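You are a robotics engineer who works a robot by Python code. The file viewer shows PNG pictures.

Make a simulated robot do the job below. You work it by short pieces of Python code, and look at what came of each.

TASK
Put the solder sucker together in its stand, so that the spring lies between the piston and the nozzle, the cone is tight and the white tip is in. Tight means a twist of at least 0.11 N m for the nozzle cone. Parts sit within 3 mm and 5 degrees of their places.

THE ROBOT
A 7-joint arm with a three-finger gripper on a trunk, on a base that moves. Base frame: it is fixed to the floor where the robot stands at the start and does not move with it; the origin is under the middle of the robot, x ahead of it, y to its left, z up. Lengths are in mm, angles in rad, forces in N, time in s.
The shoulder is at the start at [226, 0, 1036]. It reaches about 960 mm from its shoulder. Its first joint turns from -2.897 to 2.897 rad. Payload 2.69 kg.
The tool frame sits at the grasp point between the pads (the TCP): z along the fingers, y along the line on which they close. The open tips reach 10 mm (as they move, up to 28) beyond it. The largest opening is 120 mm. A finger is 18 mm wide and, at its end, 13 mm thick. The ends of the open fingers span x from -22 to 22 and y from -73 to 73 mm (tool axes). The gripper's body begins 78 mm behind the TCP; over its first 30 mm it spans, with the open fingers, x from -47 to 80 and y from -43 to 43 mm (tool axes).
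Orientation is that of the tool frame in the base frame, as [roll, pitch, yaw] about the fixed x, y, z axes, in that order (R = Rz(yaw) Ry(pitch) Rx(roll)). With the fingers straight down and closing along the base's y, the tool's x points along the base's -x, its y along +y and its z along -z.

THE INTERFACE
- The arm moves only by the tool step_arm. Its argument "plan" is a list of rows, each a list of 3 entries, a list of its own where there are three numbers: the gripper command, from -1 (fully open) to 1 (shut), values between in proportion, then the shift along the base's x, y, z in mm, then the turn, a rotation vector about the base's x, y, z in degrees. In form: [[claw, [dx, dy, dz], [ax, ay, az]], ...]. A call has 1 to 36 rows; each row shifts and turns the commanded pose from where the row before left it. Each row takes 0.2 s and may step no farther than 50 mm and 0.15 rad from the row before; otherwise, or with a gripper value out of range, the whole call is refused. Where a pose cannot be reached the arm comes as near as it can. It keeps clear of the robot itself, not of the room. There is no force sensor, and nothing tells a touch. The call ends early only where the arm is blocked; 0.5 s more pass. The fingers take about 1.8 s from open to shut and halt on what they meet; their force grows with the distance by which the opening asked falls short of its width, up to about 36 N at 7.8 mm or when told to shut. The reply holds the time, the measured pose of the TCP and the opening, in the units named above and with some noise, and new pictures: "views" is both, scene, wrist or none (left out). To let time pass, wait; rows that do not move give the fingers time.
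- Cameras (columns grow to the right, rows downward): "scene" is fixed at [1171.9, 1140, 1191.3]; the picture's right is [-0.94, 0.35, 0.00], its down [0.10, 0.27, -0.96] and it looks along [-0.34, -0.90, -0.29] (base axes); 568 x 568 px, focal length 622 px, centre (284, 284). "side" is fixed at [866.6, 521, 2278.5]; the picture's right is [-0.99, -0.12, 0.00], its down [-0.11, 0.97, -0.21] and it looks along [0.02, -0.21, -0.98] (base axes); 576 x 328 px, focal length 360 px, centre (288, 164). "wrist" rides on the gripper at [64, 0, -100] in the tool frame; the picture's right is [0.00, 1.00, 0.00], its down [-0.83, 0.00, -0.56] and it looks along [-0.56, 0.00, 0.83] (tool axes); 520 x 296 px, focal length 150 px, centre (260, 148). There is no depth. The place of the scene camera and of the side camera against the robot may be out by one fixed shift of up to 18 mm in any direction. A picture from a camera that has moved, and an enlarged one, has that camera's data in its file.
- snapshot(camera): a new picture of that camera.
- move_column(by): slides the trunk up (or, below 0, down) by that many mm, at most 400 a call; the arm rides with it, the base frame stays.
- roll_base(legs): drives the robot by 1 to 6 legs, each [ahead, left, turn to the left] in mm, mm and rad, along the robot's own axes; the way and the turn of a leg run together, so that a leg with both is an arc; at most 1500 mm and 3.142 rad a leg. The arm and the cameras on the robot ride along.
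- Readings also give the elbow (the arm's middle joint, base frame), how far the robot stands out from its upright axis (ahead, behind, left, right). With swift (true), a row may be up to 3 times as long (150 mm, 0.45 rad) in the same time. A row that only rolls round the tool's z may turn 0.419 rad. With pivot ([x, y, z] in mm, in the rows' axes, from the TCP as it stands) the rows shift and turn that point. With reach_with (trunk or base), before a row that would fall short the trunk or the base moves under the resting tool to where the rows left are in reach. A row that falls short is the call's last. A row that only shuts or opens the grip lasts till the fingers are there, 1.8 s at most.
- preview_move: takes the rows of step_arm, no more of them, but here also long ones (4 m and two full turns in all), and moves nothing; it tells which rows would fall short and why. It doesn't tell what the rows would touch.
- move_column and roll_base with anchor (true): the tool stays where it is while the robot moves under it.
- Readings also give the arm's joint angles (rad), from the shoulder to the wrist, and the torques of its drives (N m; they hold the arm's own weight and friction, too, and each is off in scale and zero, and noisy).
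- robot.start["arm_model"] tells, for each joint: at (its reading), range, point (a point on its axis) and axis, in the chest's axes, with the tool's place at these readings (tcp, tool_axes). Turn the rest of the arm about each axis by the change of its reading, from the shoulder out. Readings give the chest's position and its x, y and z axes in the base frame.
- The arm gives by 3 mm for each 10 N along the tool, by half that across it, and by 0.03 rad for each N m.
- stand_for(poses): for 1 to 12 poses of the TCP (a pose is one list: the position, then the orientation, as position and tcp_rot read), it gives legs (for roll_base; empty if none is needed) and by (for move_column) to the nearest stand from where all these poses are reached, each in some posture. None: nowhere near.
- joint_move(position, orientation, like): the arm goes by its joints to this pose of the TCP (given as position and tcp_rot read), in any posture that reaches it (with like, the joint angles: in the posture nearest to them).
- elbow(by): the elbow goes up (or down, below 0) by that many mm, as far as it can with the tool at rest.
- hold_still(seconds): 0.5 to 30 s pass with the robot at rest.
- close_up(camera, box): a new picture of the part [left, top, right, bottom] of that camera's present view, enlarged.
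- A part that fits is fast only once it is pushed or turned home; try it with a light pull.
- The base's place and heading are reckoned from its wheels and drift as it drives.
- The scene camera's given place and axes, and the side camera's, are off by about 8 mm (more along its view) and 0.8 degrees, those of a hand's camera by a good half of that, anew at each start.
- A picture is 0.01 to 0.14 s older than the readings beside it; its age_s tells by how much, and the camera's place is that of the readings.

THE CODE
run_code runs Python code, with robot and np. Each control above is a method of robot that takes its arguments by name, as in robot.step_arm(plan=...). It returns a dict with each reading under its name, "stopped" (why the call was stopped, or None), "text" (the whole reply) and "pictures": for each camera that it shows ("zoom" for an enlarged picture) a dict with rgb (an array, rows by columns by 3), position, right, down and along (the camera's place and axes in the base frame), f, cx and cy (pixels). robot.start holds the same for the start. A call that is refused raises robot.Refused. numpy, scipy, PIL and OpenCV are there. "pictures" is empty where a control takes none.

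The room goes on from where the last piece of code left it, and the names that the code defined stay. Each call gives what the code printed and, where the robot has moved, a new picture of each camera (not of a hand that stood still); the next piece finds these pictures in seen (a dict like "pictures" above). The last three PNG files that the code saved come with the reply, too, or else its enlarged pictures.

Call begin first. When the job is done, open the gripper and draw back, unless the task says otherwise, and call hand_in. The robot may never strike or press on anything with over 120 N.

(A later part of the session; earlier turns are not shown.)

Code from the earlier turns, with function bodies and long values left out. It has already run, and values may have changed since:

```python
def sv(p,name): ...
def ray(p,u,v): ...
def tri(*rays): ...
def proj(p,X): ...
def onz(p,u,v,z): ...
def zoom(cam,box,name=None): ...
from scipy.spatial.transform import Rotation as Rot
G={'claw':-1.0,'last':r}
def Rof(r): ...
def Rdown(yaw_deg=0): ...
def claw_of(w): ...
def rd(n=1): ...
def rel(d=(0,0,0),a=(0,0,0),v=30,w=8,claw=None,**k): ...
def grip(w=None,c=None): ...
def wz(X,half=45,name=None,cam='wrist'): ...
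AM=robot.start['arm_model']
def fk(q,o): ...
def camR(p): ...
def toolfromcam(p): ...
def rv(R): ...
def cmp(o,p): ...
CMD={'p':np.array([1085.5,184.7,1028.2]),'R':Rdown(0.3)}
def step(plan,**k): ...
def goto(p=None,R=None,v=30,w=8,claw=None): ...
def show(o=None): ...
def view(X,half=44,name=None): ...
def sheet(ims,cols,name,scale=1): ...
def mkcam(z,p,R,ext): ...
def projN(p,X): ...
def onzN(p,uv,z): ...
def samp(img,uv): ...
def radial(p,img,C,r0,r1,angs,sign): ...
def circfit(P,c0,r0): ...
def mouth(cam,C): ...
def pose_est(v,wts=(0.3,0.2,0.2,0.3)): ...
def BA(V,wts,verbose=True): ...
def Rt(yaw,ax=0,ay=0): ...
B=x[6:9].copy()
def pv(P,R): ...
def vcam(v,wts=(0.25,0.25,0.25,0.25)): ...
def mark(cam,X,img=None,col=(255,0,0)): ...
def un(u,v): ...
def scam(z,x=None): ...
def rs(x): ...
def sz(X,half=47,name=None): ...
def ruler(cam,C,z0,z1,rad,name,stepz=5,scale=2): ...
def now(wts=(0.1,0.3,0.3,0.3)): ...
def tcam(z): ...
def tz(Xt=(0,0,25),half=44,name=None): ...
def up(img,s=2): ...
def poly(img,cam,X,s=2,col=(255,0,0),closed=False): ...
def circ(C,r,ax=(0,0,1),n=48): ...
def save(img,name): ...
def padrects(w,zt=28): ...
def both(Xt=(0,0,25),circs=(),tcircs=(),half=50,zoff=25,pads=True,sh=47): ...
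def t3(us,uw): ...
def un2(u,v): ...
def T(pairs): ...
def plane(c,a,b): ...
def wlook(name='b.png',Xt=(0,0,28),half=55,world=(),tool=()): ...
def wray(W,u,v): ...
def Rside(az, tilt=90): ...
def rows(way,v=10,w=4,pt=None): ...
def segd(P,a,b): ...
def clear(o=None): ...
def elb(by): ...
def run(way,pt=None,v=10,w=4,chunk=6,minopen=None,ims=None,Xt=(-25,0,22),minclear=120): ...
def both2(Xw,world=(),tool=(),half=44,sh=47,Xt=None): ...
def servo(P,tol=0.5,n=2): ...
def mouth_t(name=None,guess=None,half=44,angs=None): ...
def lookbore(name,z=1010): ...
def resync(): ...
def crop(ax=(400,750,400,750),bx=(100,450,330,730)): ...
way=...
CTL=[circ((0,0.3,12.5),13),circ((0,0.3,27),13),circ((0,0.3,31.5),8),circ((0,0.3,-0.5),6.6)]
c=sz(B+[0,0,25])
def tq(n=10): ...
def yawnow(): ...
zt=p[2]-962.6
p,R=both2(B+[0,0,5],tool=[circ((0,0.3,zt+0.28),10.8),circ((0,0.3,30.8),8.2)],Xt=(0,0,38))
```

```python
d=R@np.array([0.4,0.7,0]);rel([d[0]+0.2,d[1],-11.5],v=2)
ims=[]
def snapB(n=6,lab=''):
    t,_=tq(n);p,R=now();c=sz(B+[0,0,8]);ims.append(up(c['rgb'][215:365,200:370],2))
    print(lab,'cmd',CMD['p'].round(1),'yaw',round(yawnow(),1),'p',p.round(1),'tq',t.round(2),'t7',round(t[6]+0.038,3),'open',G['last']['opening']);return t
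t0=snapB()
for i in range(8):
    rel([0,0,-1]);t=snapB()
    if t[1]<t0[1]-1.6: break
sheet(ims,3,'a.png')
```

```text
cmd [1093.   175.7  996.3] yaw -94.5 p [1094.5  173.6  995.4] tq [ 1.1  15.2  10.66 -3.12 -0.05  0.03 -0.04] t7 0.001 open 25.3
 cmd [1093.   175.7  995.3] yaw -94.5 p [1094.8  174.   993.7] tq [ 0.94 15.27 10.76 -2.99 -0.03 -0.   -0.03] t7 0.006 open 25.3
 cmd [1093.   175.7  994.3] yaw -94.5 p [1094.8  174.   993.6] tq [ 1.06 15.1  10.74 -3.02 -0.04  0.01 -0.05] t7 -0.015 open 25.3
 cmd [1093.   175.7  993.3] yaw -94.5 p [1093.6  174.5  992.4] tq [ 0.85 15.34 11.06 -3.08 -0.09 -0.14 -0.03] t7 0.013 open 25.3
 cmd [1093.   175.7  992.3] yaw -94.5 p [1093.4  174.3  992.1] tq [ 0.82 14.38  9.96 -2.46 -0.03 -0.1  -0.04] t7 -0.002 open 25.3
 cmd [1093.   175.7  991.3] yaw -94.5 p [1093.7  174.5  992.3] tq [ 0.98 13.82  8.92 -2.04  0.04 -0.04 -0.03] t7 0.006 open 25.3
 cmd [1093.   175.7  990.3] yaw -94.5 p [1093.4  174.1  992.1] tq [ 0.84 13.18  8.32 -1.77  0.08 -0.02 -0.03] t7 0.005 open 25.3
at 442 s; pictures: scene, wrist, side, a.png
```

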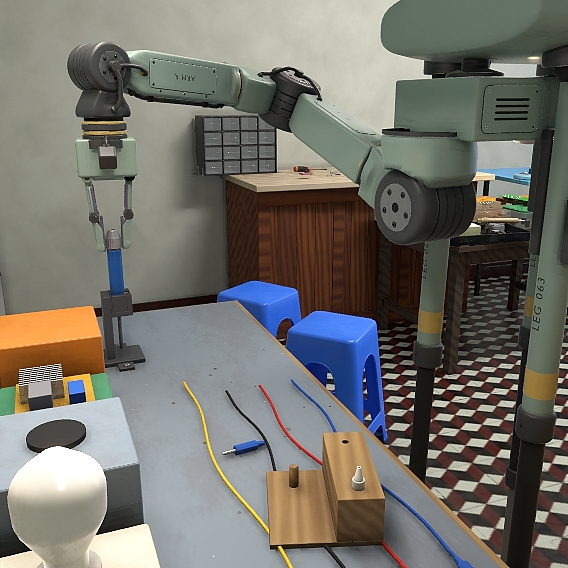

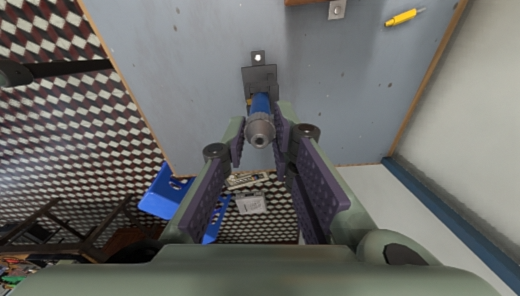

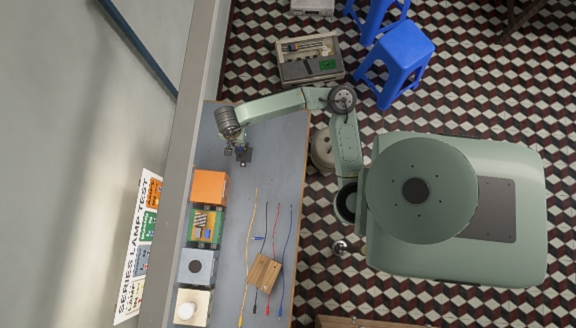

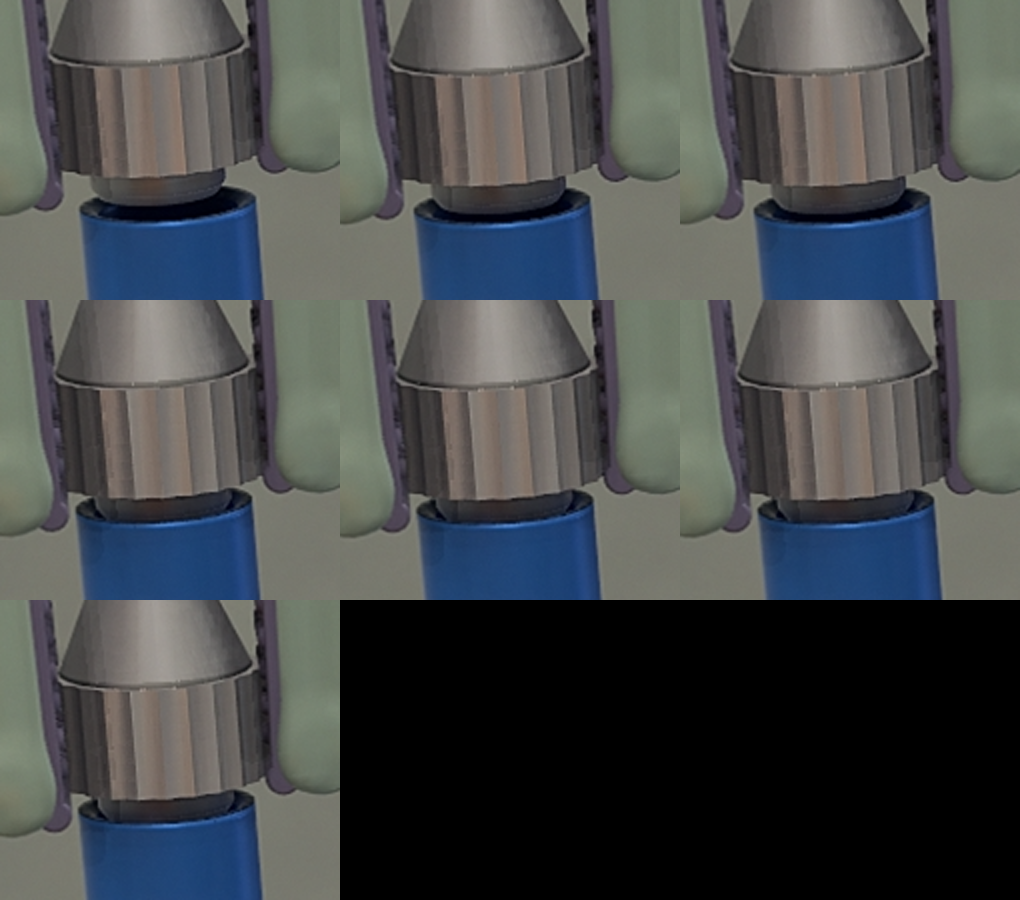

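```python
def jac(q,o,Pt):
    T=np.eye(4);T[:3,:3]=np.array(o['chest axes']).T;T[:3,3]=o['chest position'];J=np.zeros((6,7))
    for i in range(7):
        a=np.array(AM['axis'][i]);a=a/np.linalg.norm(a);p=np.array(AM['point'][i])
        aw=T[:3,:3]@a;pw=T[:3,:3]@p+T[:3,3];J[:3,i]=np.cross(aw,(Pt-pw)/1000);J[3:,i]=aw
        R=Rot.from_rotvec(a*(q[i]-AM['at'][i])).as_matrix();M=np.eye(4);M[:3,:3]=R;M[:3,3]=p-R@p;T=T@M
    return J
SIG=np.array([0.17,0.25,0.17,0.2,0.04,0.04,0.03])
def force(t,t0,Pt=None):
    o=G['last'];J=jac(o['joint angles'],o,B if Pt is None else Pt)
    A=J.T[:6,:3]/SIG[:6,None];F=np.linalg.lstsq(A,(t-t0)[:6]/SIG[:6],rcond=None)[0];return F  # force the tool exerts
print(force(t,t0).round(1))
ims=[]
for i in range(6):
    rel(a=[0,0,-6],w=2);t=snapB();print('   F',force(t,t0).round(1))
    if t[6]+0.038>0.1: break
sheet(ims,3,'a.png')
```

```text
[-0.1  0.6 -7.1]
 cmd [1093.   175.7  990.3] yaw -100.5 p [1092.5  174.3  991.8] tq [ 0.98 13.18  8.24 -1.68  0.03  0.02 -0.02] t7 0.018 open 25.3
   F [-0.1  0.3 -7.2]
 cmd [1093.   175.7  990.3] yaw -106.5 p [1092.6  173.7  992.5] tq [ 1.15 13.31  8.15 -1.75 -0.04  0.05  0.  ] t7 0.038 open 25.3
   F [-0.   0.  -7.2]
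 cmd [1093.   175.7  990.3] yaw -112.5 p [1093.1  173.6  992.6] tq [ 1.   13.34  8.2  -1.74  0.02  0.03 -0.02] t7 0.023 open 25.3
   F [-0.1  0.3 -7.1]
 cmd [1093.   175.7  990.3] yaw -118.5 p [1092.8  173.6  992.1] tq [ 1.07 13.26  8.   -1.7  -0.02  0.03 -0.03] t7 0.011 open 25.3
   F [ 0.   0.1 -7.6]
 cmd [1093.   175.7  990.3] yaw -124.5 p [1094.1  173.4  992.4] tq [ 0.77 13.35  8.33 -1.9  -0.19 -0.28 -0.02] t7 0.021 open 25.3
   F [ 1.2  0.1 -7.3]
 cmd [1093.   175.7  990.3] yaw -130.5 p [1093.8  174.   992. ] tq [ 0.45 13.12  8.44 -1.54  0.22 -0.35  0.  ] t7 0.043 open 25.3
   F [ 0.8  1.5 -7.5]
at 460 s; pictures: scene, wrist, side, a.png
```

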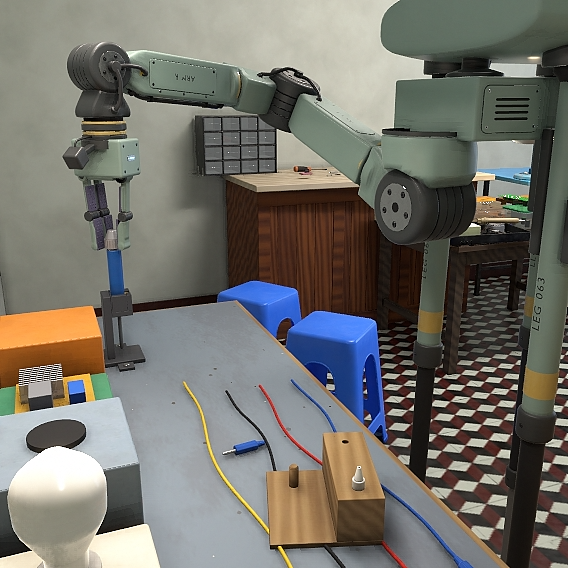

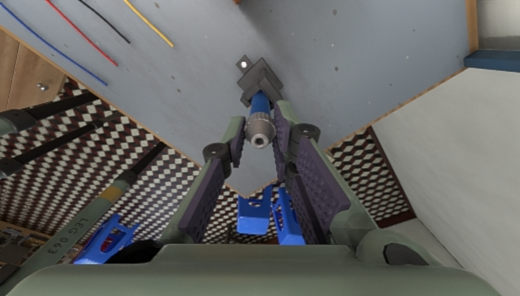

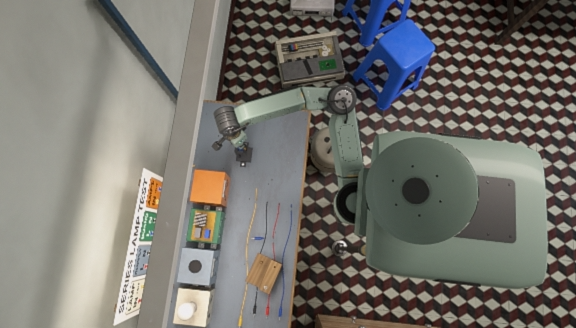

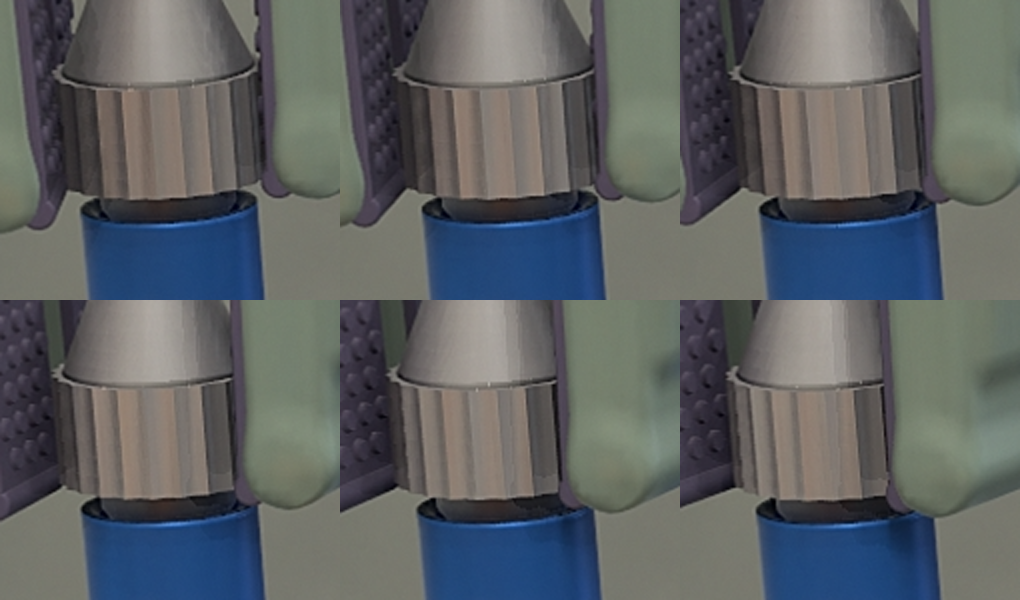

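```python
ims=[]
for i in range(15):
    if G['last']['joint angles'][6]>2.65: break
    rel(a=[0,0,-12],w=3);t=snapB(5);print('   F',force(t,t0).round(1),'q7',G['last']['joint angles'][6])
    if t[6]+0.038>0.1: break
sheet(ims,4,'a.png')
```

```text
cmd [1093.   175.7  990.3] yaw -142.5 p [1093.7  173.2  992.1] tq [ 0.98 13.6   8.36 -1.82 -0.08 -0.03 -0.  ] t7 0.038 open 25.3
   F [ 0.2  0.1 -6.7] q7 -0.204
 cmd [1093.   175.7  990.3] yaw -154.5 p [1093.4  173.3  992.2] tq [ 0.86 13.34  8.31 -1.74 -0.   -0.1  -0.01] t7 0.024 open 25.3
   F [ 0.3  0.4 -7.1] q7 0.0
 cmd [1093.   175.7  990.3] yaw -166.5 p [1093.6  172.8  992.3] tq [ 1.07 14.05  9.21 -1.95 -0.08 -0.02 -0.  ] t7 0.034 open 25.3
   F [ 0.2  0.1 -4.5] q7 0.216
 cmd [1093.   175.7  990.3] yaw -178.5 p [1094.1  173.6  992.2] tq [ 0.61 13.21  8.1  -1.64  0.09 -0.06 -0.04] t7 0.002 open 25.3
   F [ 0.1  0.7 -7.6] q7 0.421
 cmd [1093.   175.7  990.3] yaw 169.5 p [1093.8  173.4  991.9] tq [ 1.04 13.54  8.36 -1.44  0.01  0.02 -0.04] t7 -0.004 open 25.3
   F [-0.1  0.3 -6.8] q7 0.642
 cmd [1093.   175.7  990.3] yaw 157.5 p [1093.4  173.5  991.9] tq [ 1.02 13.3   8.03 -1.66 -0.05  0.02 -0.02] t7 0.022 open 25.3
   F [ 0.   0.1 -7.6] q7 0.84
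 cmd [1093.   175.7  990.3] yaw 145.5 p [1093.3  173.5  991.9] tq [ 1.03 13.23  8.22 -1.29  0.2   0.28 -0.02] t7 0.02 open 25.3
   F [-1.3  0.5 -7. ] q7 1.047
 cmd [1093.   175.7  990.3] yaw 133.5 p [1094.   174.   992.1] tq [ 0.39 13.09  8.36 -1.58  0.24 -0.23 -0.02] t7 0.016 open 25.3
   F [ 0.4  1.4 -7.5] q7 1.264
 cmd [1093.   175.7  990.3] yaw 121.5 p [1093.4  173.2  991.8] tq [ 1.03 13.38  8.14 -1.73 -0.07  0.04 -0.02] t7 0.022 open 25.3
   F [ 0.  -0.  -7.2] q7 1.47
 cmd [1093.   175.7  990.3] yaw 109.5 p [1093.5  173.8  991.7] tq [ 1.04 13.47  8.02 -1.68 -0.01  0.08 -0.02] t7 0.022 open 25.3
   F [-0.2  0.1 -7.3] q7 1.677
 cmd [1093.   175.7  990.3] yaw 97.5 p [1092.7  173.1  991.1] tq [ 0.68 13.21  8.43 -1.79  0.18 -0.16 -0.03] t7 0.012 open 25.3
   F [ 0.3  1.1 -7. ] q7 1.876
 cmd [1093.   175.7  990.3] yaw 85.5 p [1092.3  173.3  991.6] tq [ 0.6  13.27  8.36 -1.53  0.2  -0.15 -0.02] t7 0.018 open 25.3
   F [ 0.2  1.1 -7.2] q7 2.091
 cmd [1093.   175.7  990.3] yaw 73.5 p [1092.5  173.2  991.1] tq [ 0.58 13.74  9.23 -2.23  0.16 -0.08 -0.03] t7 0.006 open 25.3
   F [ 0.1  0.9 -4.7] q7 2.293
 cmd [1093.   175.7  990.3] yaw 61.5 p [1093.   173.5  990.9] tq [ 1.18 13.85  9.   -1.95 -0.02  0.07 -0.04] t7 -0.006 open 25.3
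   F [-0.2  0.1 -4.9] q7 2.52
 cmd [1093.   175.7  990.3] yaw 49.5 p [1093.4  173.   991. ] tq [ 0.98 13.88  9.07 -2.13  0.02  0.13 -0.01] t7 0.03 open 25.3
   F [-0.5  0.2 -4.6] q7 2.716
at 505 s; pictures: scene, wrist, side, a.png
```

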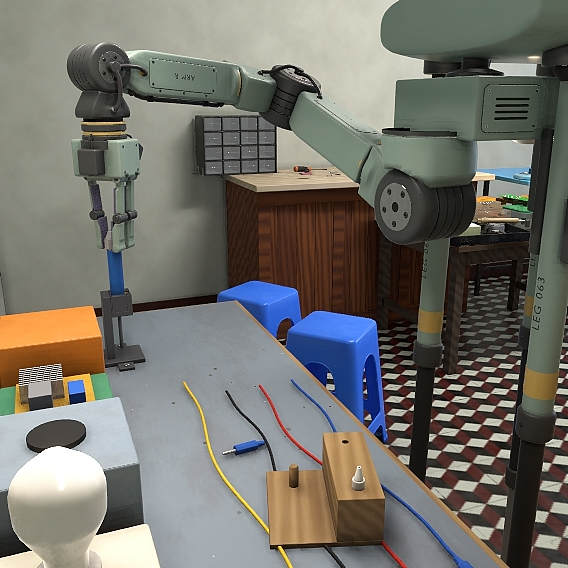

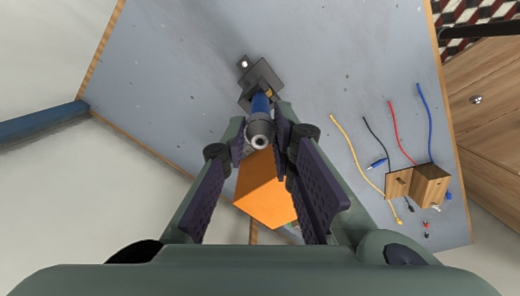

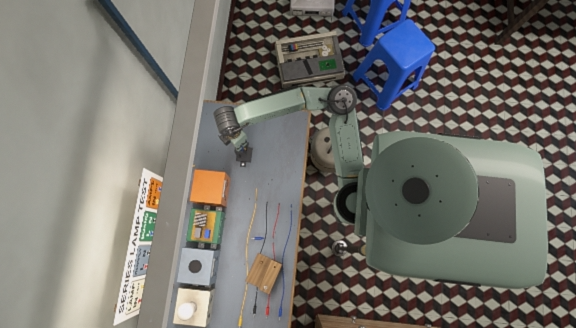

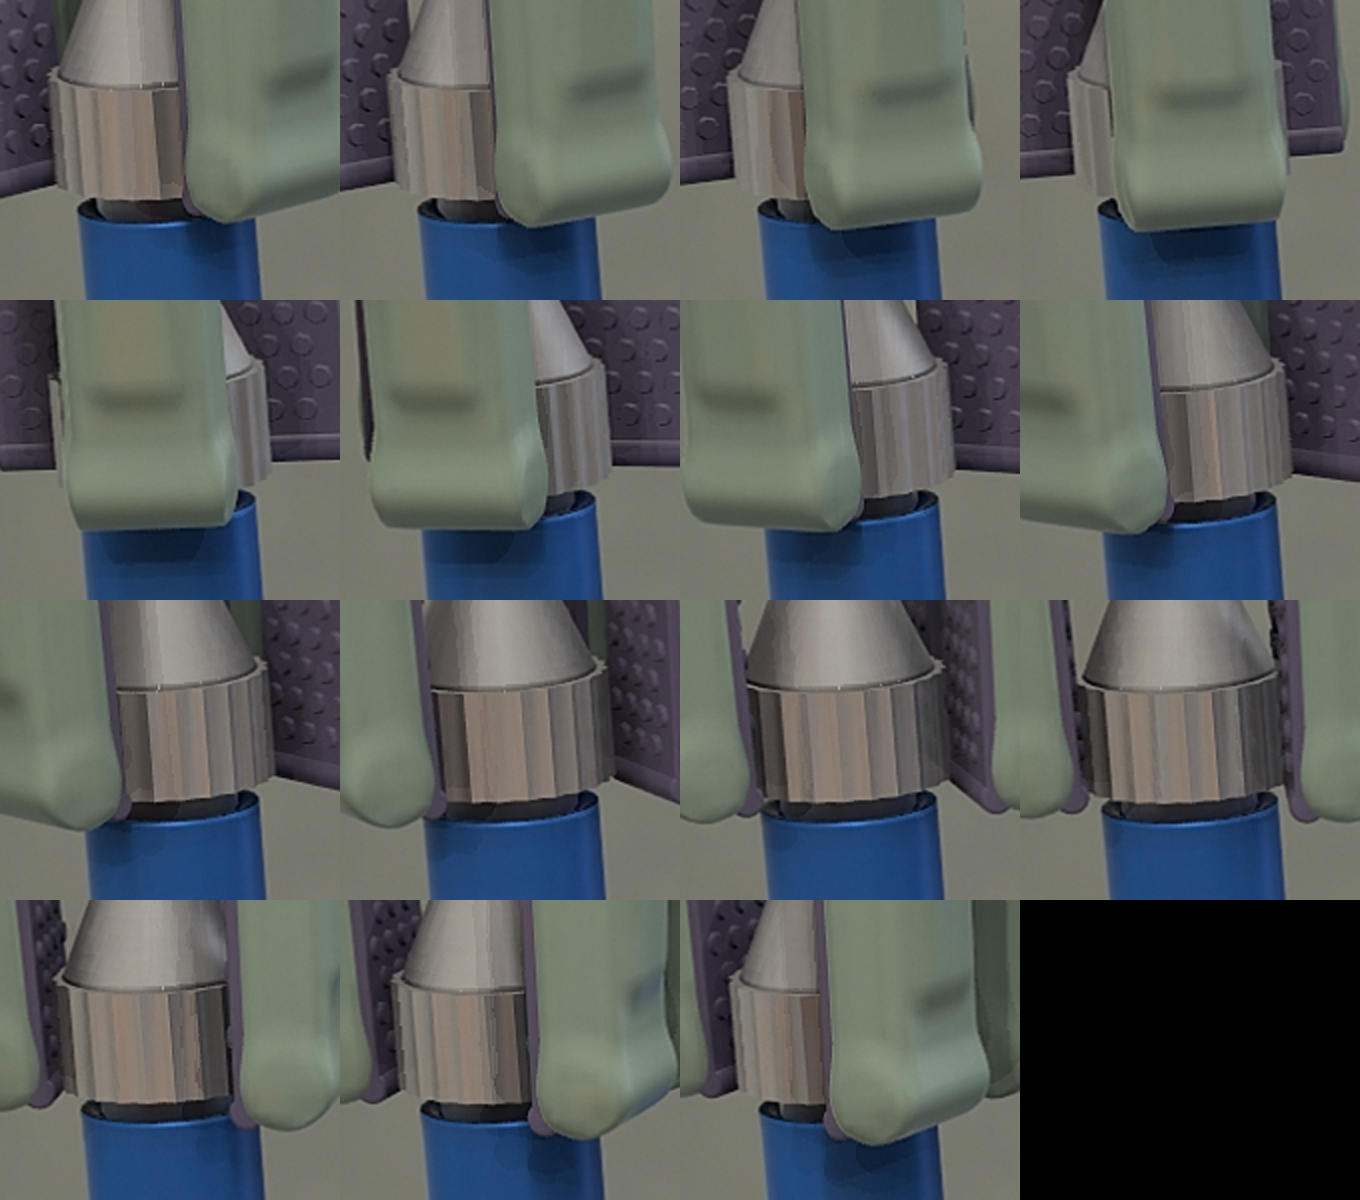

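```python
ims=[]
rel([0,0,1.2]);t=snapB(4);print(force(t,t0).round(1))
print(grip(38));snapB(2)
rel(a=[0,0,216],w=8);snapB(2)
sheet(ims,3,'c.png')
p,R=now();zt=p[2]-962.6
p,R=both2(B+[0,0,12],tool=[circ((0,0.3,12.3),13),circ((0,0.3,-0.7),6.6)],Xt=(0,0,15),half=50)
```

```text
cmd [1093.   175.7  991.5] yaw 49.5 p [1094.3  173.8  991.1] tq [ 0.52 14.35  9.84 -2.3   0.24 -0.1  -0.  ] t7 0.036 open 25.3
[-0.1  1.2 -3. ]
38.0
 cmd [1093.   175.7  991.5] yaw 49.5 p [1094.   172.6  990.6] tq [ 1.02 14.93 10.55 -2.88 -0.02  0.07 -0.03] t7 0.008 open 38.0
 cmd [1093.   175.7  991.5] yaw -94.5 p [1094.   173.4  990.8] tq [ 1.19 16.01 10.62 -1.84 -0.08 -0.02 -0.03] t7 0.008 open 38.0
pose [1094.04  173.41  990.79] [  0.07   0.09 -94.23]
at 516 s; pictures: scene, wrist, side, c.png, a.png, b.png
```

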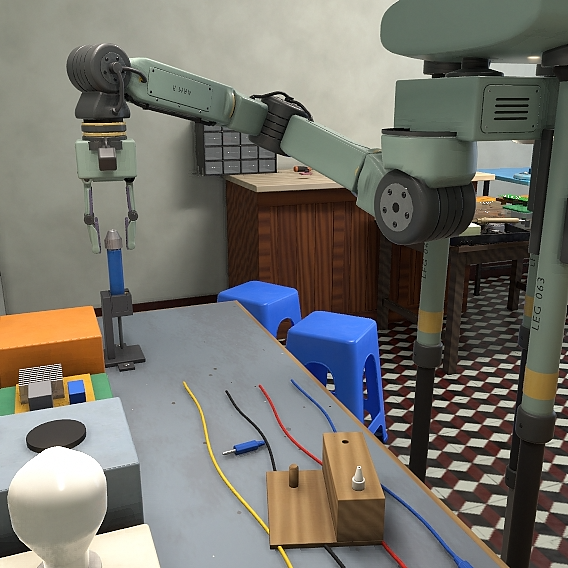

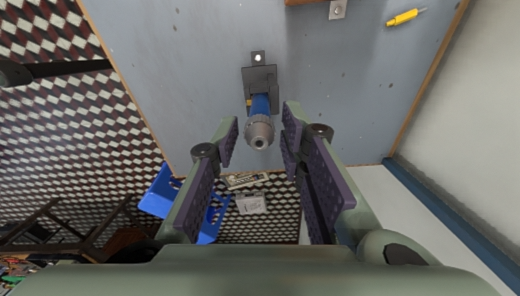

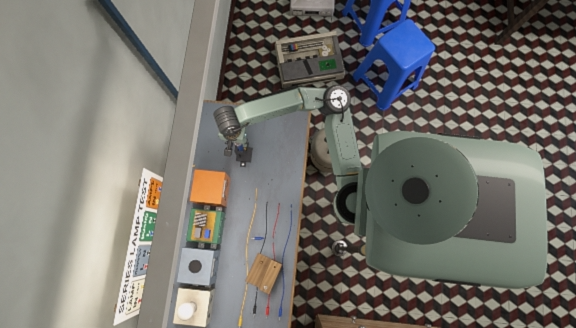

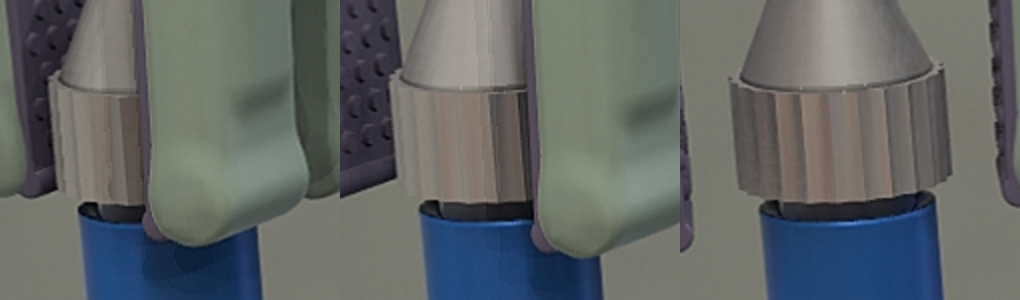

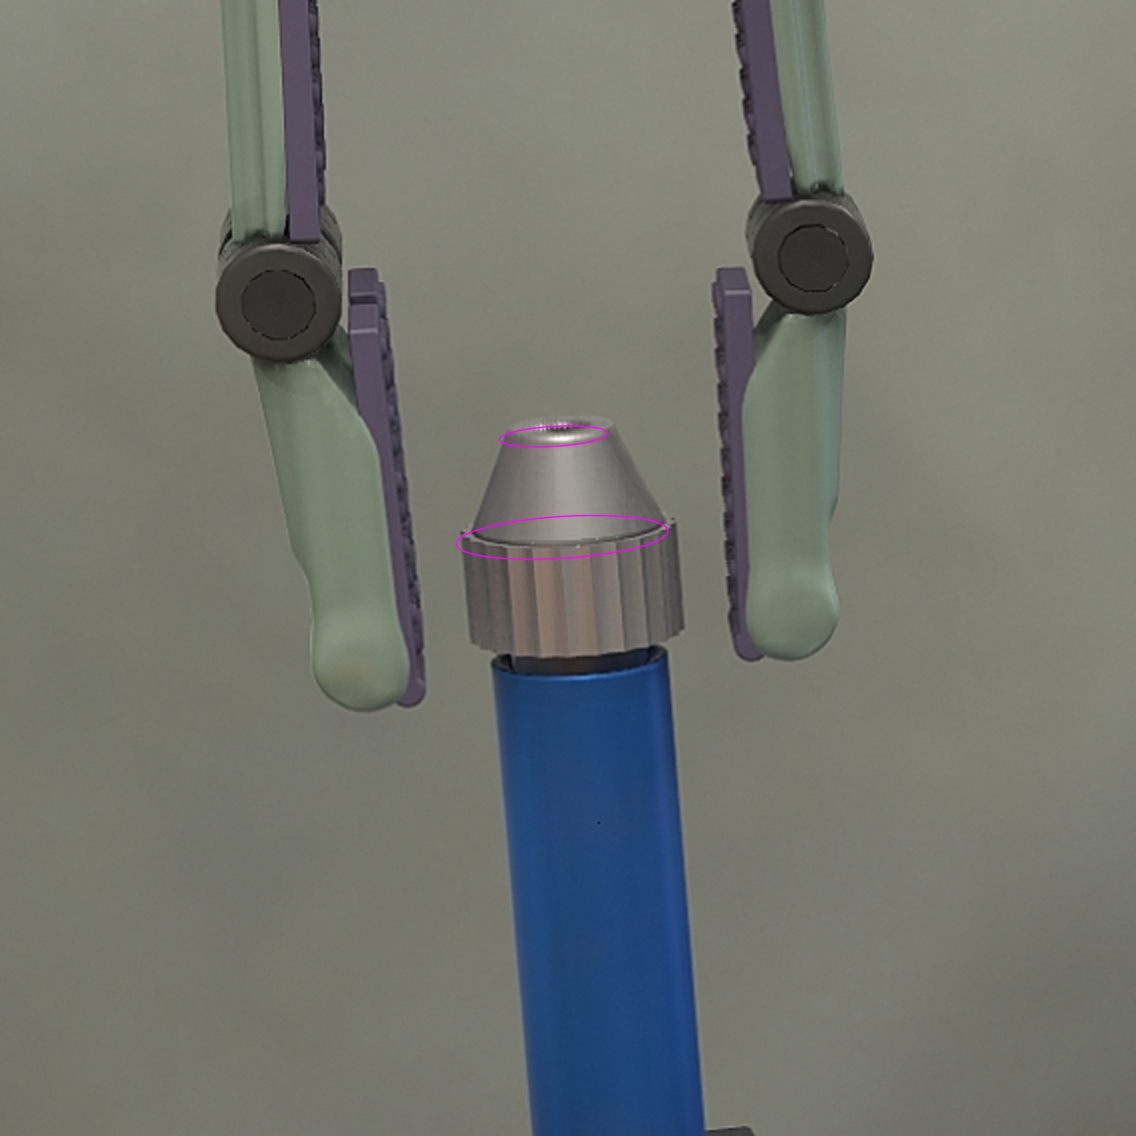

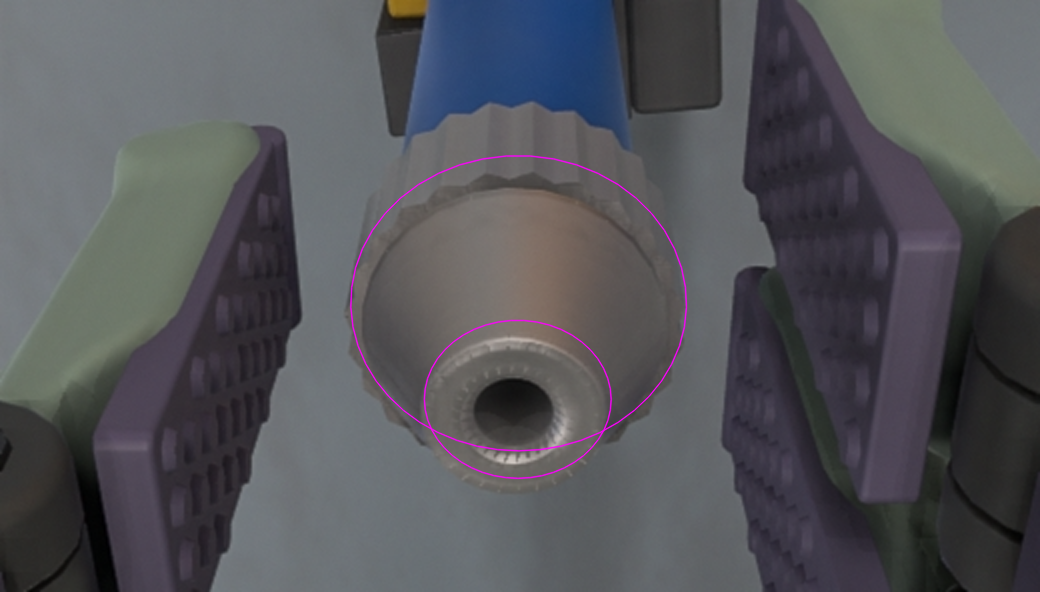

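```python
d=R@np.array([-0.7,-0.5,0]);rel([d[0],d[1],0.5],a=[0,0,90],w=8)
t1,_=tq(6);p,R=now();print(p,G['last']['joint angles'])
print(grip(30));print(grip(22))
ims=[]
def turn(n,da=12,dz=-0.07,lim=0.09,nr=5):
    for i in range(n):
        if G['last']['joint angles'][6]+np.radians(da)>2.92: print('wrist end');break
        rel([0,0,dz],a=[0,0,-da],w=3);t=snapB(nr);print('   F',force(t,t0).round(1),'q7',G['last']['joint angles'][6])
        WI.append(tz((0,0,15),44)['rgb'])
        if t[6]+0.038>lim: print('torque up');return True
    return False
WI=[]
rel([0,0,-0.8]);t=snapB(4);print(force(t,t1).round(1))
turn(11)
sheet(ims,4,'a.png');sheet(WI,4,'b.png',0.65)
```

```text
[1092.4043038   172.22739038  990.76569744] [1.368, 1.824, -1.278, 1.784, -1.25, 1.794, -2.574]
29.9
25.3
 cmd [1092.4  175.   991.2] yaw -4.5 p [1092.8  172.3  990.9] tq [ 1.15 15.01 10.1  -1.57 -0.06 -0.04 -0.  ] t7 0.036 open 25.3
[ 0.3  0.  -2.3]
 cmd [1092.4  175.   991.1] yaw -16.5 p [1092.4  172.5  991. ] tq [ 1.21 15.1   9.85 -1.83 -0.   -0.03 -0.04] t7 -0.002 open 25.3
   F [-0.   0.3 -2.4] q7 -2.372
 cmd [1092.4  175.   991.1] yaw -28.5 p [1092.8  172.6  990.8] tq [ 0.76 14.96  9.94 -2.09 -0.03 -0.19 -0.01] t7 0.032 open 25.3
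   F [ 0.6  0.5 -2.4] q7 -2.169
 cmd [1092.4  175.   991. ] yaw -40.5 p [1092.8  173.   990.9] tq [ 1.11 14.62  9.66 -2.04 -0.09 -0.06 -0.02] t7 0.018 open 25.3
   F [ 0.3  0.1 -3.1] q7 -1.97
 cmd [1092.4  175.   990.9] yaw -52.5 p [1093.1  172.7  990.5] tq [ 1.27 14.65  9.8  -2.24 -0.08  0.01 -0.01] t7 0.03 open 25.3
   F [ 0.  -0.  -2.6] q7 -1.768
 cmd [1092.4  175.   990.9] yaw -64.5 p [1093.8  172.9  990.7] tq [ 1.23 15.32 10.76 -2.86 -0.09  0.01 -0.04] t7 -0.002 open 25.3
   F [ 0.1 -0.1  0.1] q7 -1.571
 cmd [1092.4  175.   990.8] yaw -76.5 p [1093.7  172.2  989.7] tq [ 1.02 15.2  10.74 -2.95 -0.06  0.01 -0.05] t7 -0.008 open 25.3
   F [0.1 0.1 0. ] q7 -1.363
 cmd [1092.4  175.   990.7] yaw -88.5 p [1093.8  173.   990.4] tq [ 1.16 14.81  9.76 -2.59 -0.16 -0.15 -0.04] t7 -0.004 open 25.3
   F [ 0.7 -0.1 -2.7] q7 -1.152
 cmd [1092.4  175.   990.7] yaw -100.5 p [1093.8  173.   990.1] tq [ 1.   15.17 10.84 -3.01 -0.05  0.04 -0.02] t7 0.02 open 25.3
   F [-0.   0.1  0.3] q7 -0.955
 cmd [1092.4  175.   990.6] yaw -112.5 p [1092.9  172.9  989.9] tq [ 1.08 15.19 10.93 -2.75 -0.1   0.03 -0.03] t7 0.006 open 25.3
   F [ 0.  -0.1  0.3] q7 -0.735
 cmd [1092.4  175.   990.5] yaw -124.5 p [1093.2  172.6  989.6] tq [ 1.02 15.08 10.66 -2.88 -0.11  0.01 -0.04] t7 0.0 open 25.3
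   F [ 0.1 -0.1 -0.3] q7 -0.531
 cmd [1092.4  175.   990.4] yaw -136.5 p [1094.  173.  990.] tq [ 1.22 15.25 10.97 -2.72 -0.12  0.05 -0.04] t7 0.002 open 25.3
   F [-0.  -0.2  0.5] q7 -0.311
at 556 s; pictures: scene, wrist, side, a.png, b.png
```

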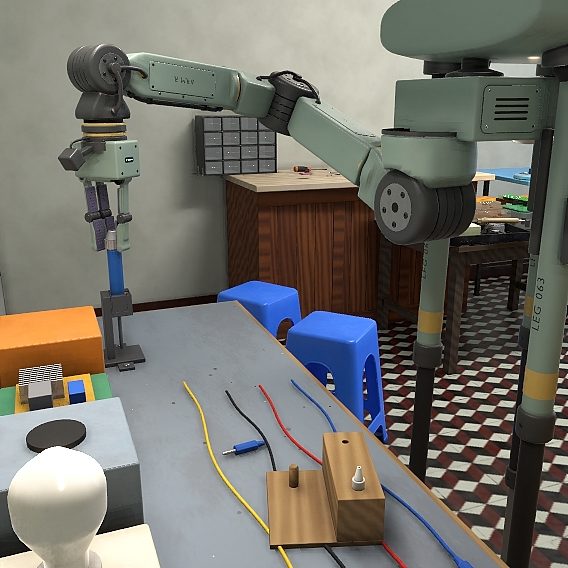

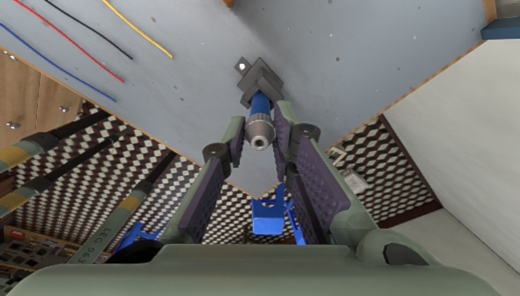

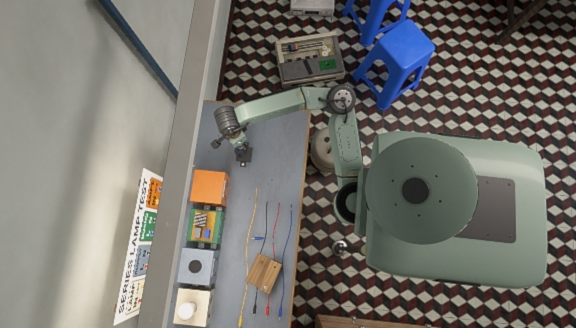

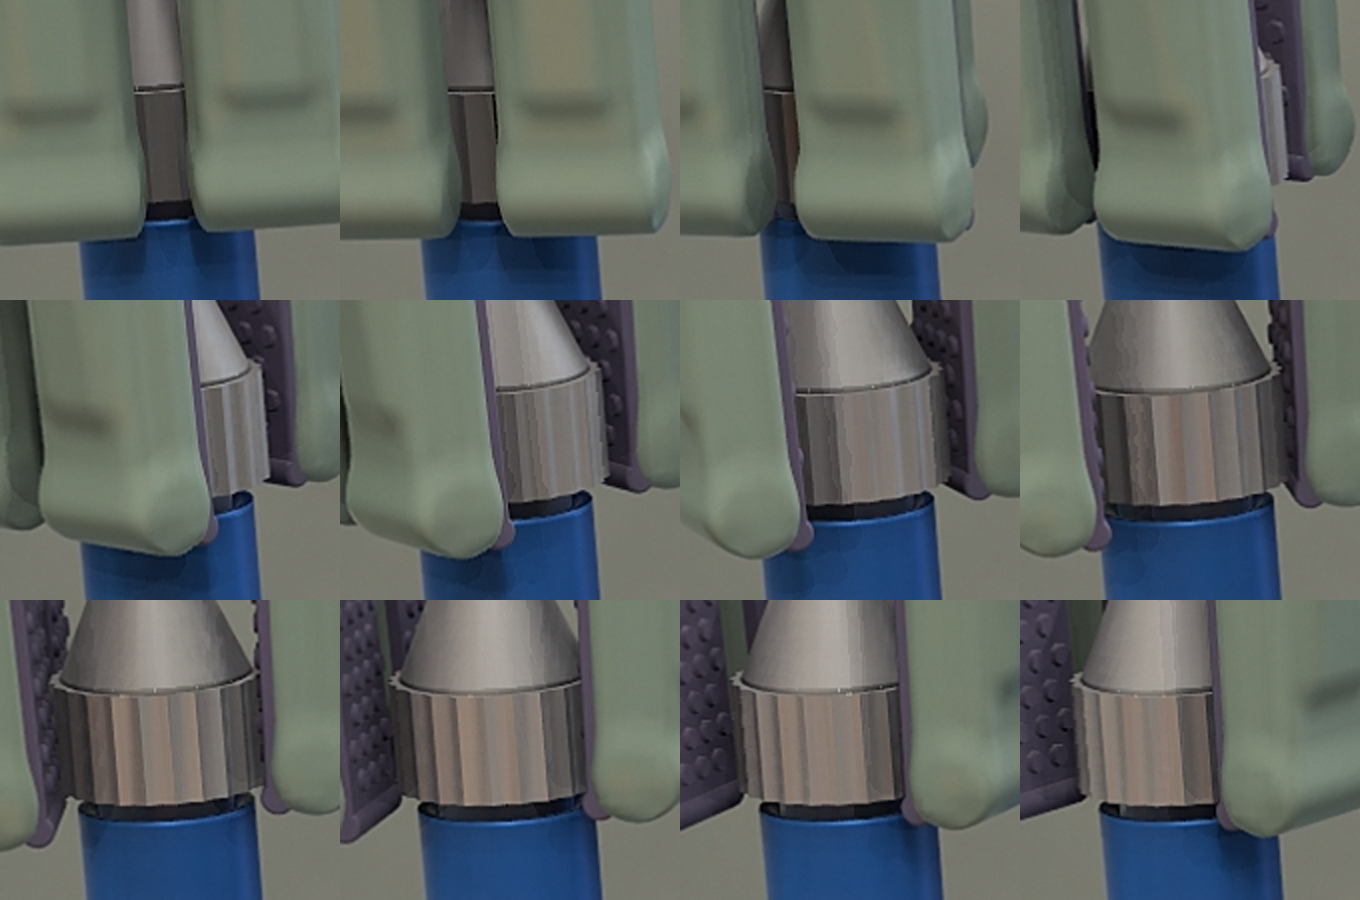

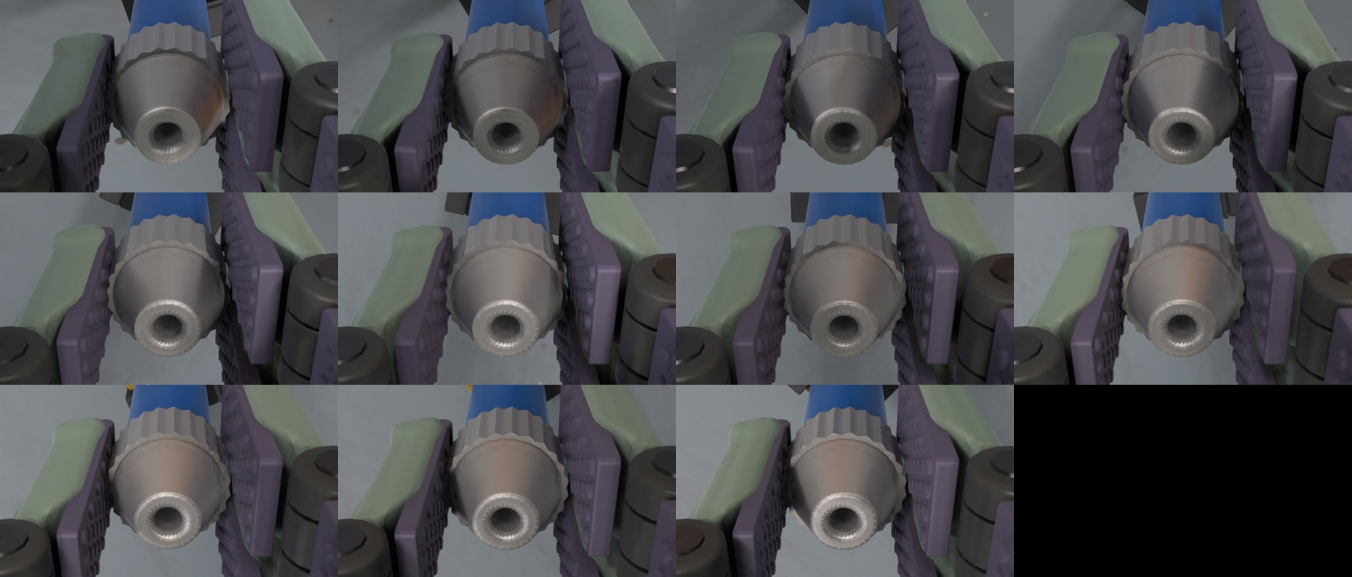

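```python
ims=[];WI=[]
rel([0,0,-1.3])
turn(16,dz=-0.06,nr=4)
sheet(ims,4,'a.png')
```

```text
cmd [1092.4  175.   989.1] yaw -148.5 p [1094.6  173.5  990. ] tq [ 1.18 14.68  9.73 -2.93 -0.35  0.02 -0.03] t7 0.01 open 25.3
   F [ 0.5 -0.9 -2.5] q7 -0.117
 cmd [1092.4  175.   989. ] yaw -160.5 p [1093.8  173.4  989.8] tq [ 1.27 14.71  9.49 -2.27 -0.14  0.16 -0.01] t7 0.028 open 25.3
   F [-0.4 -0.4 -3. ] q7 0.106
 cmd [1092.4  175.   989. ] yaw -172.5 p [1093.7  173.7  989.8] tq [ 1.18 14.69  9.4  -2.42 -0.15  0.19  0.01] t7 0.043 open 24.9
   F [-0.4 -0.5 -3.1] q7 0.307
 cmd [1092.4  175.   988.9] yaw 175.5 p [1092.7  173.3  990.1] tq [ 1.36 14.65  9.46 -2.38 -0.08  0.17 -0.03] t7 0.011 open 24.9
   F [-0.5 -0.3 -3. ] q7 0.534
 cmd [1092.4  175.   988.8] yaw 163.5 p [1093.   173.4  989.9] tq [ 1.21 14.35  9.62 -2.4  -0.07  0.12 -0.  ] t7 0.033 open 24.9
   F [-0.3 -0.1 -3. ] q7 0.728
 cmd [1092.4  175.   988.8] yaw 151.5 p [1092.4  172.8  989.3] tq [ 1.22 14.57  9.63 -2.16 -0.06  0.18 -0.02] t7 0.018 open 24.9
   F [-0.5 -0.2 -2.8] q7 0.946
 cmd [1092.4  175.   988.7] yaw 139.5 p [1092.5  173.   989.5] tq [ 1.21 14.42  9.66 -2.26 -0.    0.11 -0.02] t7 0.023 open 24.9
   F [-0.4  0.1 -2.9] q7 1.147
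 cmd [1092.4  175.   988.7] yaw 127.5 p [1092.7  172.4  989.4] tq [ 1.15 14.54  9.57 -2.26 -0.02  0.14 -0.03] t7 0.008 open 24.9
   F [-0.5  0.  -3. ] q7 1.365
 cmd [1092.4  175.   988.6] yaw 115.5 p [1092.9  172.4  989.1] tq [ 0.88 14.38  9.63 -2.34  0.11  0.03 -0.01] t7 0.03 open 24.9
   F [-0.3  0.6 -3.1] q7 1.571
 cmd [1092.4  175.   988.5] yaw 103.5 p [1093.5  172.5  989.6] tq [ 1.14 15.35 10.78 -2.81 -0.02 -0.04 -0.02] t7 0.02 open 24.9
   F [0.1 0.2 0.1] q7 1.791
 cmd [1092.4  175.   988.5] yaw 91.5 p [1093.7  172.4  989.1] tq [ 1.08 14.56  9.54 -2.62 -0.11  0.13 -0.05] t7 -0.012 open 24.9
   F [-0.3 -0.3 -2.9] q7 1.981
 cmd [1092.4  175.   988.4] yaw 79.5 p [1093.5  172.5  989.4] tq [ 1.16 15.42 10.75 -2.94 -0.07  0.08 -0.02] t7 0.013 open 24.9
   F [-0.2 -0.1  0.3] q7 2.194
 cmd [1092.4  175.   988.4] yaw 67.5 p [1093.4  172.7  989.4] tq [ 1.11 15.   10.73 -2.96 -0.11  0.09 -0.04] t7 0.001 open 24.9
   F [-0.1 -0.2 -0. ] q7 2.393
 cmd [1092.4  175.   988.3] yaw 55.5 p [1093.4  172.7  989.6] tq [ 1.18 15.09 10.68 -2.8  -0.06  0.07 -0.04] t7 0.003 open 24.9
   F [-0.2 -0.1 -0.1] q7 2.615
 cmd [1092.4  175.   988.2] yaw 43.5 p [1093.5  173.   989.2] tq [ 1.17 14.94 10.62 -2.99 -0.05  0.06 -0.06] t7 -0.02 open 24.9
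   F [-0.1 -0.  -0.3] q7 2.812
wrist end
at 596 s; pictures: scene, wrist, side, a.png
```

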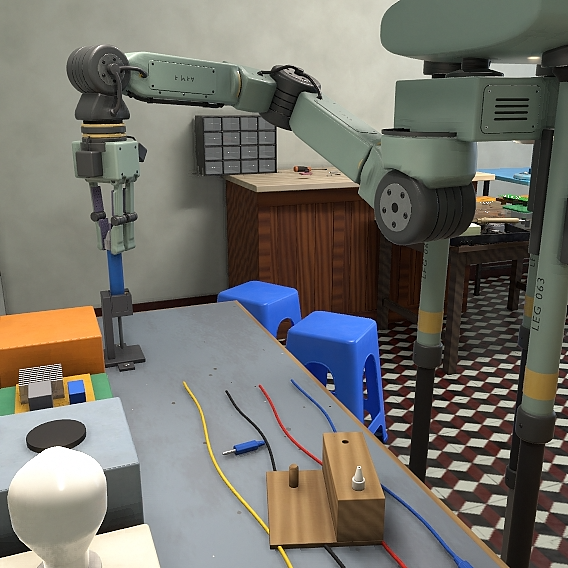

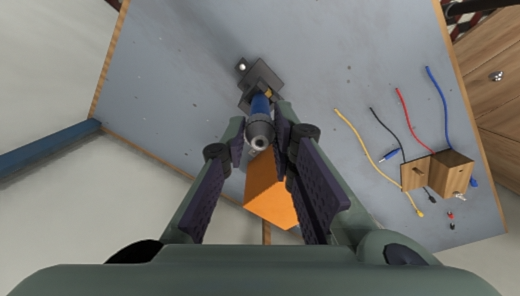

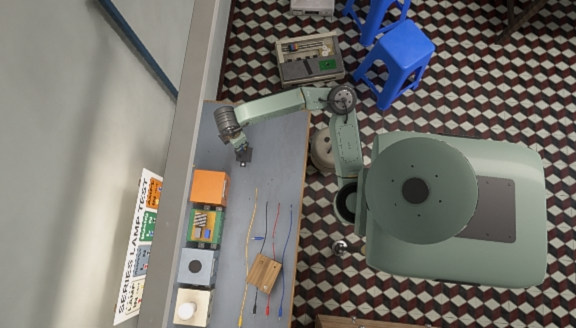

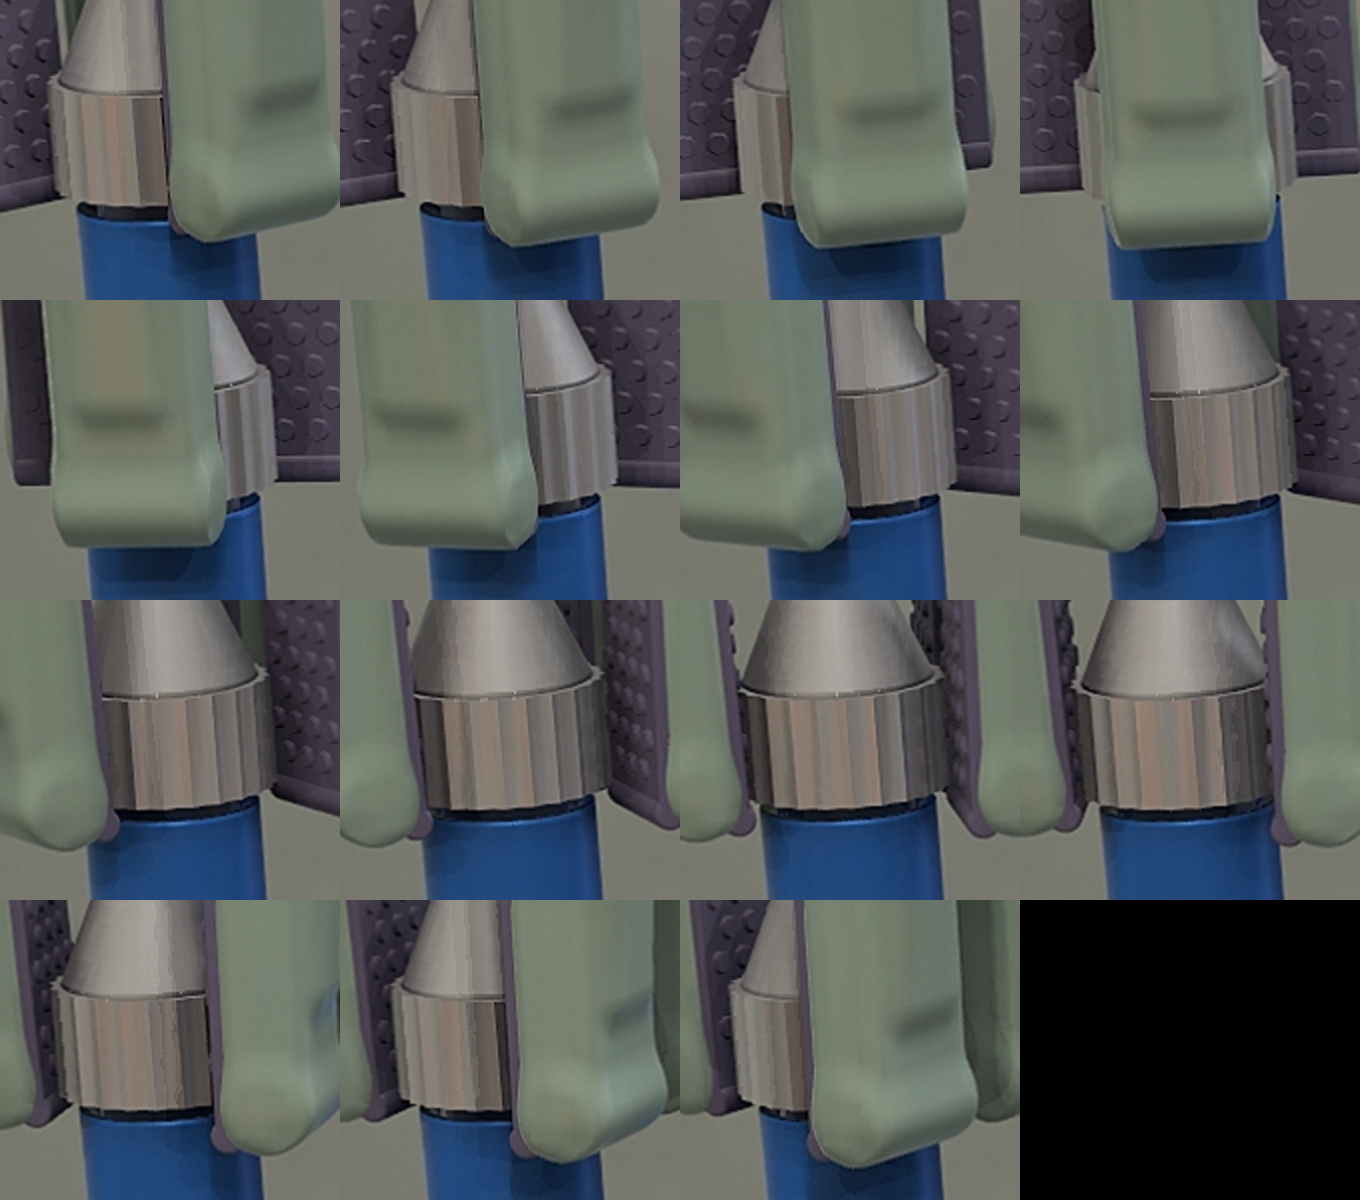

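```python
ims=[];WI=[]
print(grip(38));rel(a=[0,0,222],w=8);snapB(2)
p,R=now();rel([1092.9-p[0],172.6-p[1],0],a=[0,0,90],w=8)
p,R=now();print(p,G['last']['joint angles'])
c=tz((0,0,15),44);img=up(c['rgb']);poly(img,c,circ((0,0.3,12),13),col=(255,0,255));save(img,'c.png')
print(grip(30));print(grip(22));rel([0,0,-1.2])
turn(15,da=9,dz=-0.04,nr=4,lim=0.075)
sheet(ims,4,'a.png')
```

```text
38.0
 cmd [1092.4  175.   988.2] yaw -94.5 p [1094.2  172.9  989.3] tq [ 0.92 16.42 10.9  -2.16 -0.06  0.04  0.02] t7 0.058 open 38.0
[1092.68322398  172.61699191  987.83717359] [1.37, 1.82, -1.281, 1.789, -1.253, 1.789, -2.571]
30.2
25.1
 cmd [1091.1  174.7  987. ] yaw -13.5 p [1092.1  173.   987.9] tq [ 0.86 15.75 10.94 -1.96  0.02  0.06 -0.04] t7 -0.002 open 25.1
   F [-0.3  0.4  0.5] q7 -2.419
 cmd [1091.1  174.7  987. ] yaw -22.5 p [1091.8  172.1  988.3] tq [ 2.11 15.57 10.4  -2.22 -0.38  0.36 -0.05] t7 -0.012 open 25.1
   F [-0.7 -1.6 -0.3] q7 -2.274
 cmd [1091.1  174.7  986.9] yaw -31.5 p [1091.8  173.1  987.6] tq [ 1.23 14.7   9.79 -1.85 -0.08  0.1  -0.02] t7 0.013 open 25.1
   F [-0.3 -0.1 -2.7] q7 -2.121
 cmd [1091.1  174.7  986.9] yaw -40.5 p [1091.8  173.3  987.7] tq [ 1.28 15.36 10.76 -2.14 -0.08  0.09 -0.04] t7 0.003 open 25.1
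   F [-0.3 -0.1 -0.1] q7 -1.967
 cmd [1091.1  174.7  986.8] yaw -49.5 p [1092.1  172.9  987.6] tq [ 1.34 15.16 10.84 -2.49 -0.15 -0.   -0.03] t7 0.005 open 25.1
   F [ 0.2 -0.2 -0. ] q7 -1.817
 cmd [1091.1  174.7  986.8] yaw -58.5 p [1092.8  173.4  987.7] tq [ 1.09 15.33 10.69 -2.62 -0.05  0.   -0.02] t7 0.018 open 25.1
   F [ 0.   0.1 -0.2] q7 -1.665
 cmd [1091.1  174.7  986.8] yaw -67.5 p [1092.1  172.9  987.5] tq [ 1.23 15.09 10.72 -3.03 -0.19  0.11 -0.04] t7 -0.005 open 25.1
   F [-0.1 -0.5  0.1] q7 -1.522
 cmd [1091.1  174.7  986.7] yaw -76.5 p [1092.   173.   988.2] tq [ 1.48 15.05 10.32 -3.09 -0.29  0.24 -0.06] t7 -0.017 open 25.1
   F [-0.3 -1.1 -0.5] q7 -1.372
 cmd [1091.1  174.7  986.7] yaw -85.5 p [1091.8  172.4  988.4] tq [ 0.92 15.22 10.54 -2.94 -0.06  0.07 -0.04] t7 0.001 open 25.1
   F [-0.1 -0.  -0.3] q7 -1.201
 cmd [1091.1  174.7  986.6] yaw -94.5 p [1092.1  173.   987.8] tq [ 1.32 14.37  9.71 -2.51 -0.06  0.04 -0.01] t7 0.028 open 25.1
   F [-0.1 -0.1 -2.8] q7 -1.045
 cmd [1091.1  174.7  986.6] yaw -103.5 p [1091.8  173.1  987.2] tq [ 1.23 15.17 10.6  -2.97 -0.06  0.04 -0.03] t7 0.008 open 25.1
   F [-0.  -0.1 -0.2] q7 -0.89
 cmd [1091.1  174.7  986.6] yaw -112.5 p [1092.3  172.8  987.4] tq [ 1.92 14.41  9.64 -3.49 -0.66  0.13 -0.02] t7 0.013 open 25.1
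   F [ 0.7 -2.3 -2.3] q7 -0.744
 cmd [1091.1  174.7  986.5] yaw -121.5 p [1091.7  172.6  987.2] tq [ 1.34 15.44 10.75 -2.61 -0.12  0.03 -0.03] t7 0.005 open 25.1
   F [ 0.  -0.2  0.1] q7 -0.569
 cmd [1091.1  174.7  986.5] yaw -130.5 p [1092.3  172.9  987. ] tq [ 1.23 14.9  10.6  -2.95 -0.17  0.02 -0.04] t7 -0.005 open 25.1
   F [ 0.2 -0.3 -0.5] q7 -0.426
 cmd [1091.1  174.7  986.4] yaw -139.5 p [1092.5  172.5  987. ] tq [ 1.14 15.02 10.66 -3.01 -0.12  0.09 -0.03] t7 0.01 open 25.1
   F [-0.1 -0.3 -0.1] q7 -0.274
at 646 s; pictures: scene, wrist, side, c.png, a.png
```

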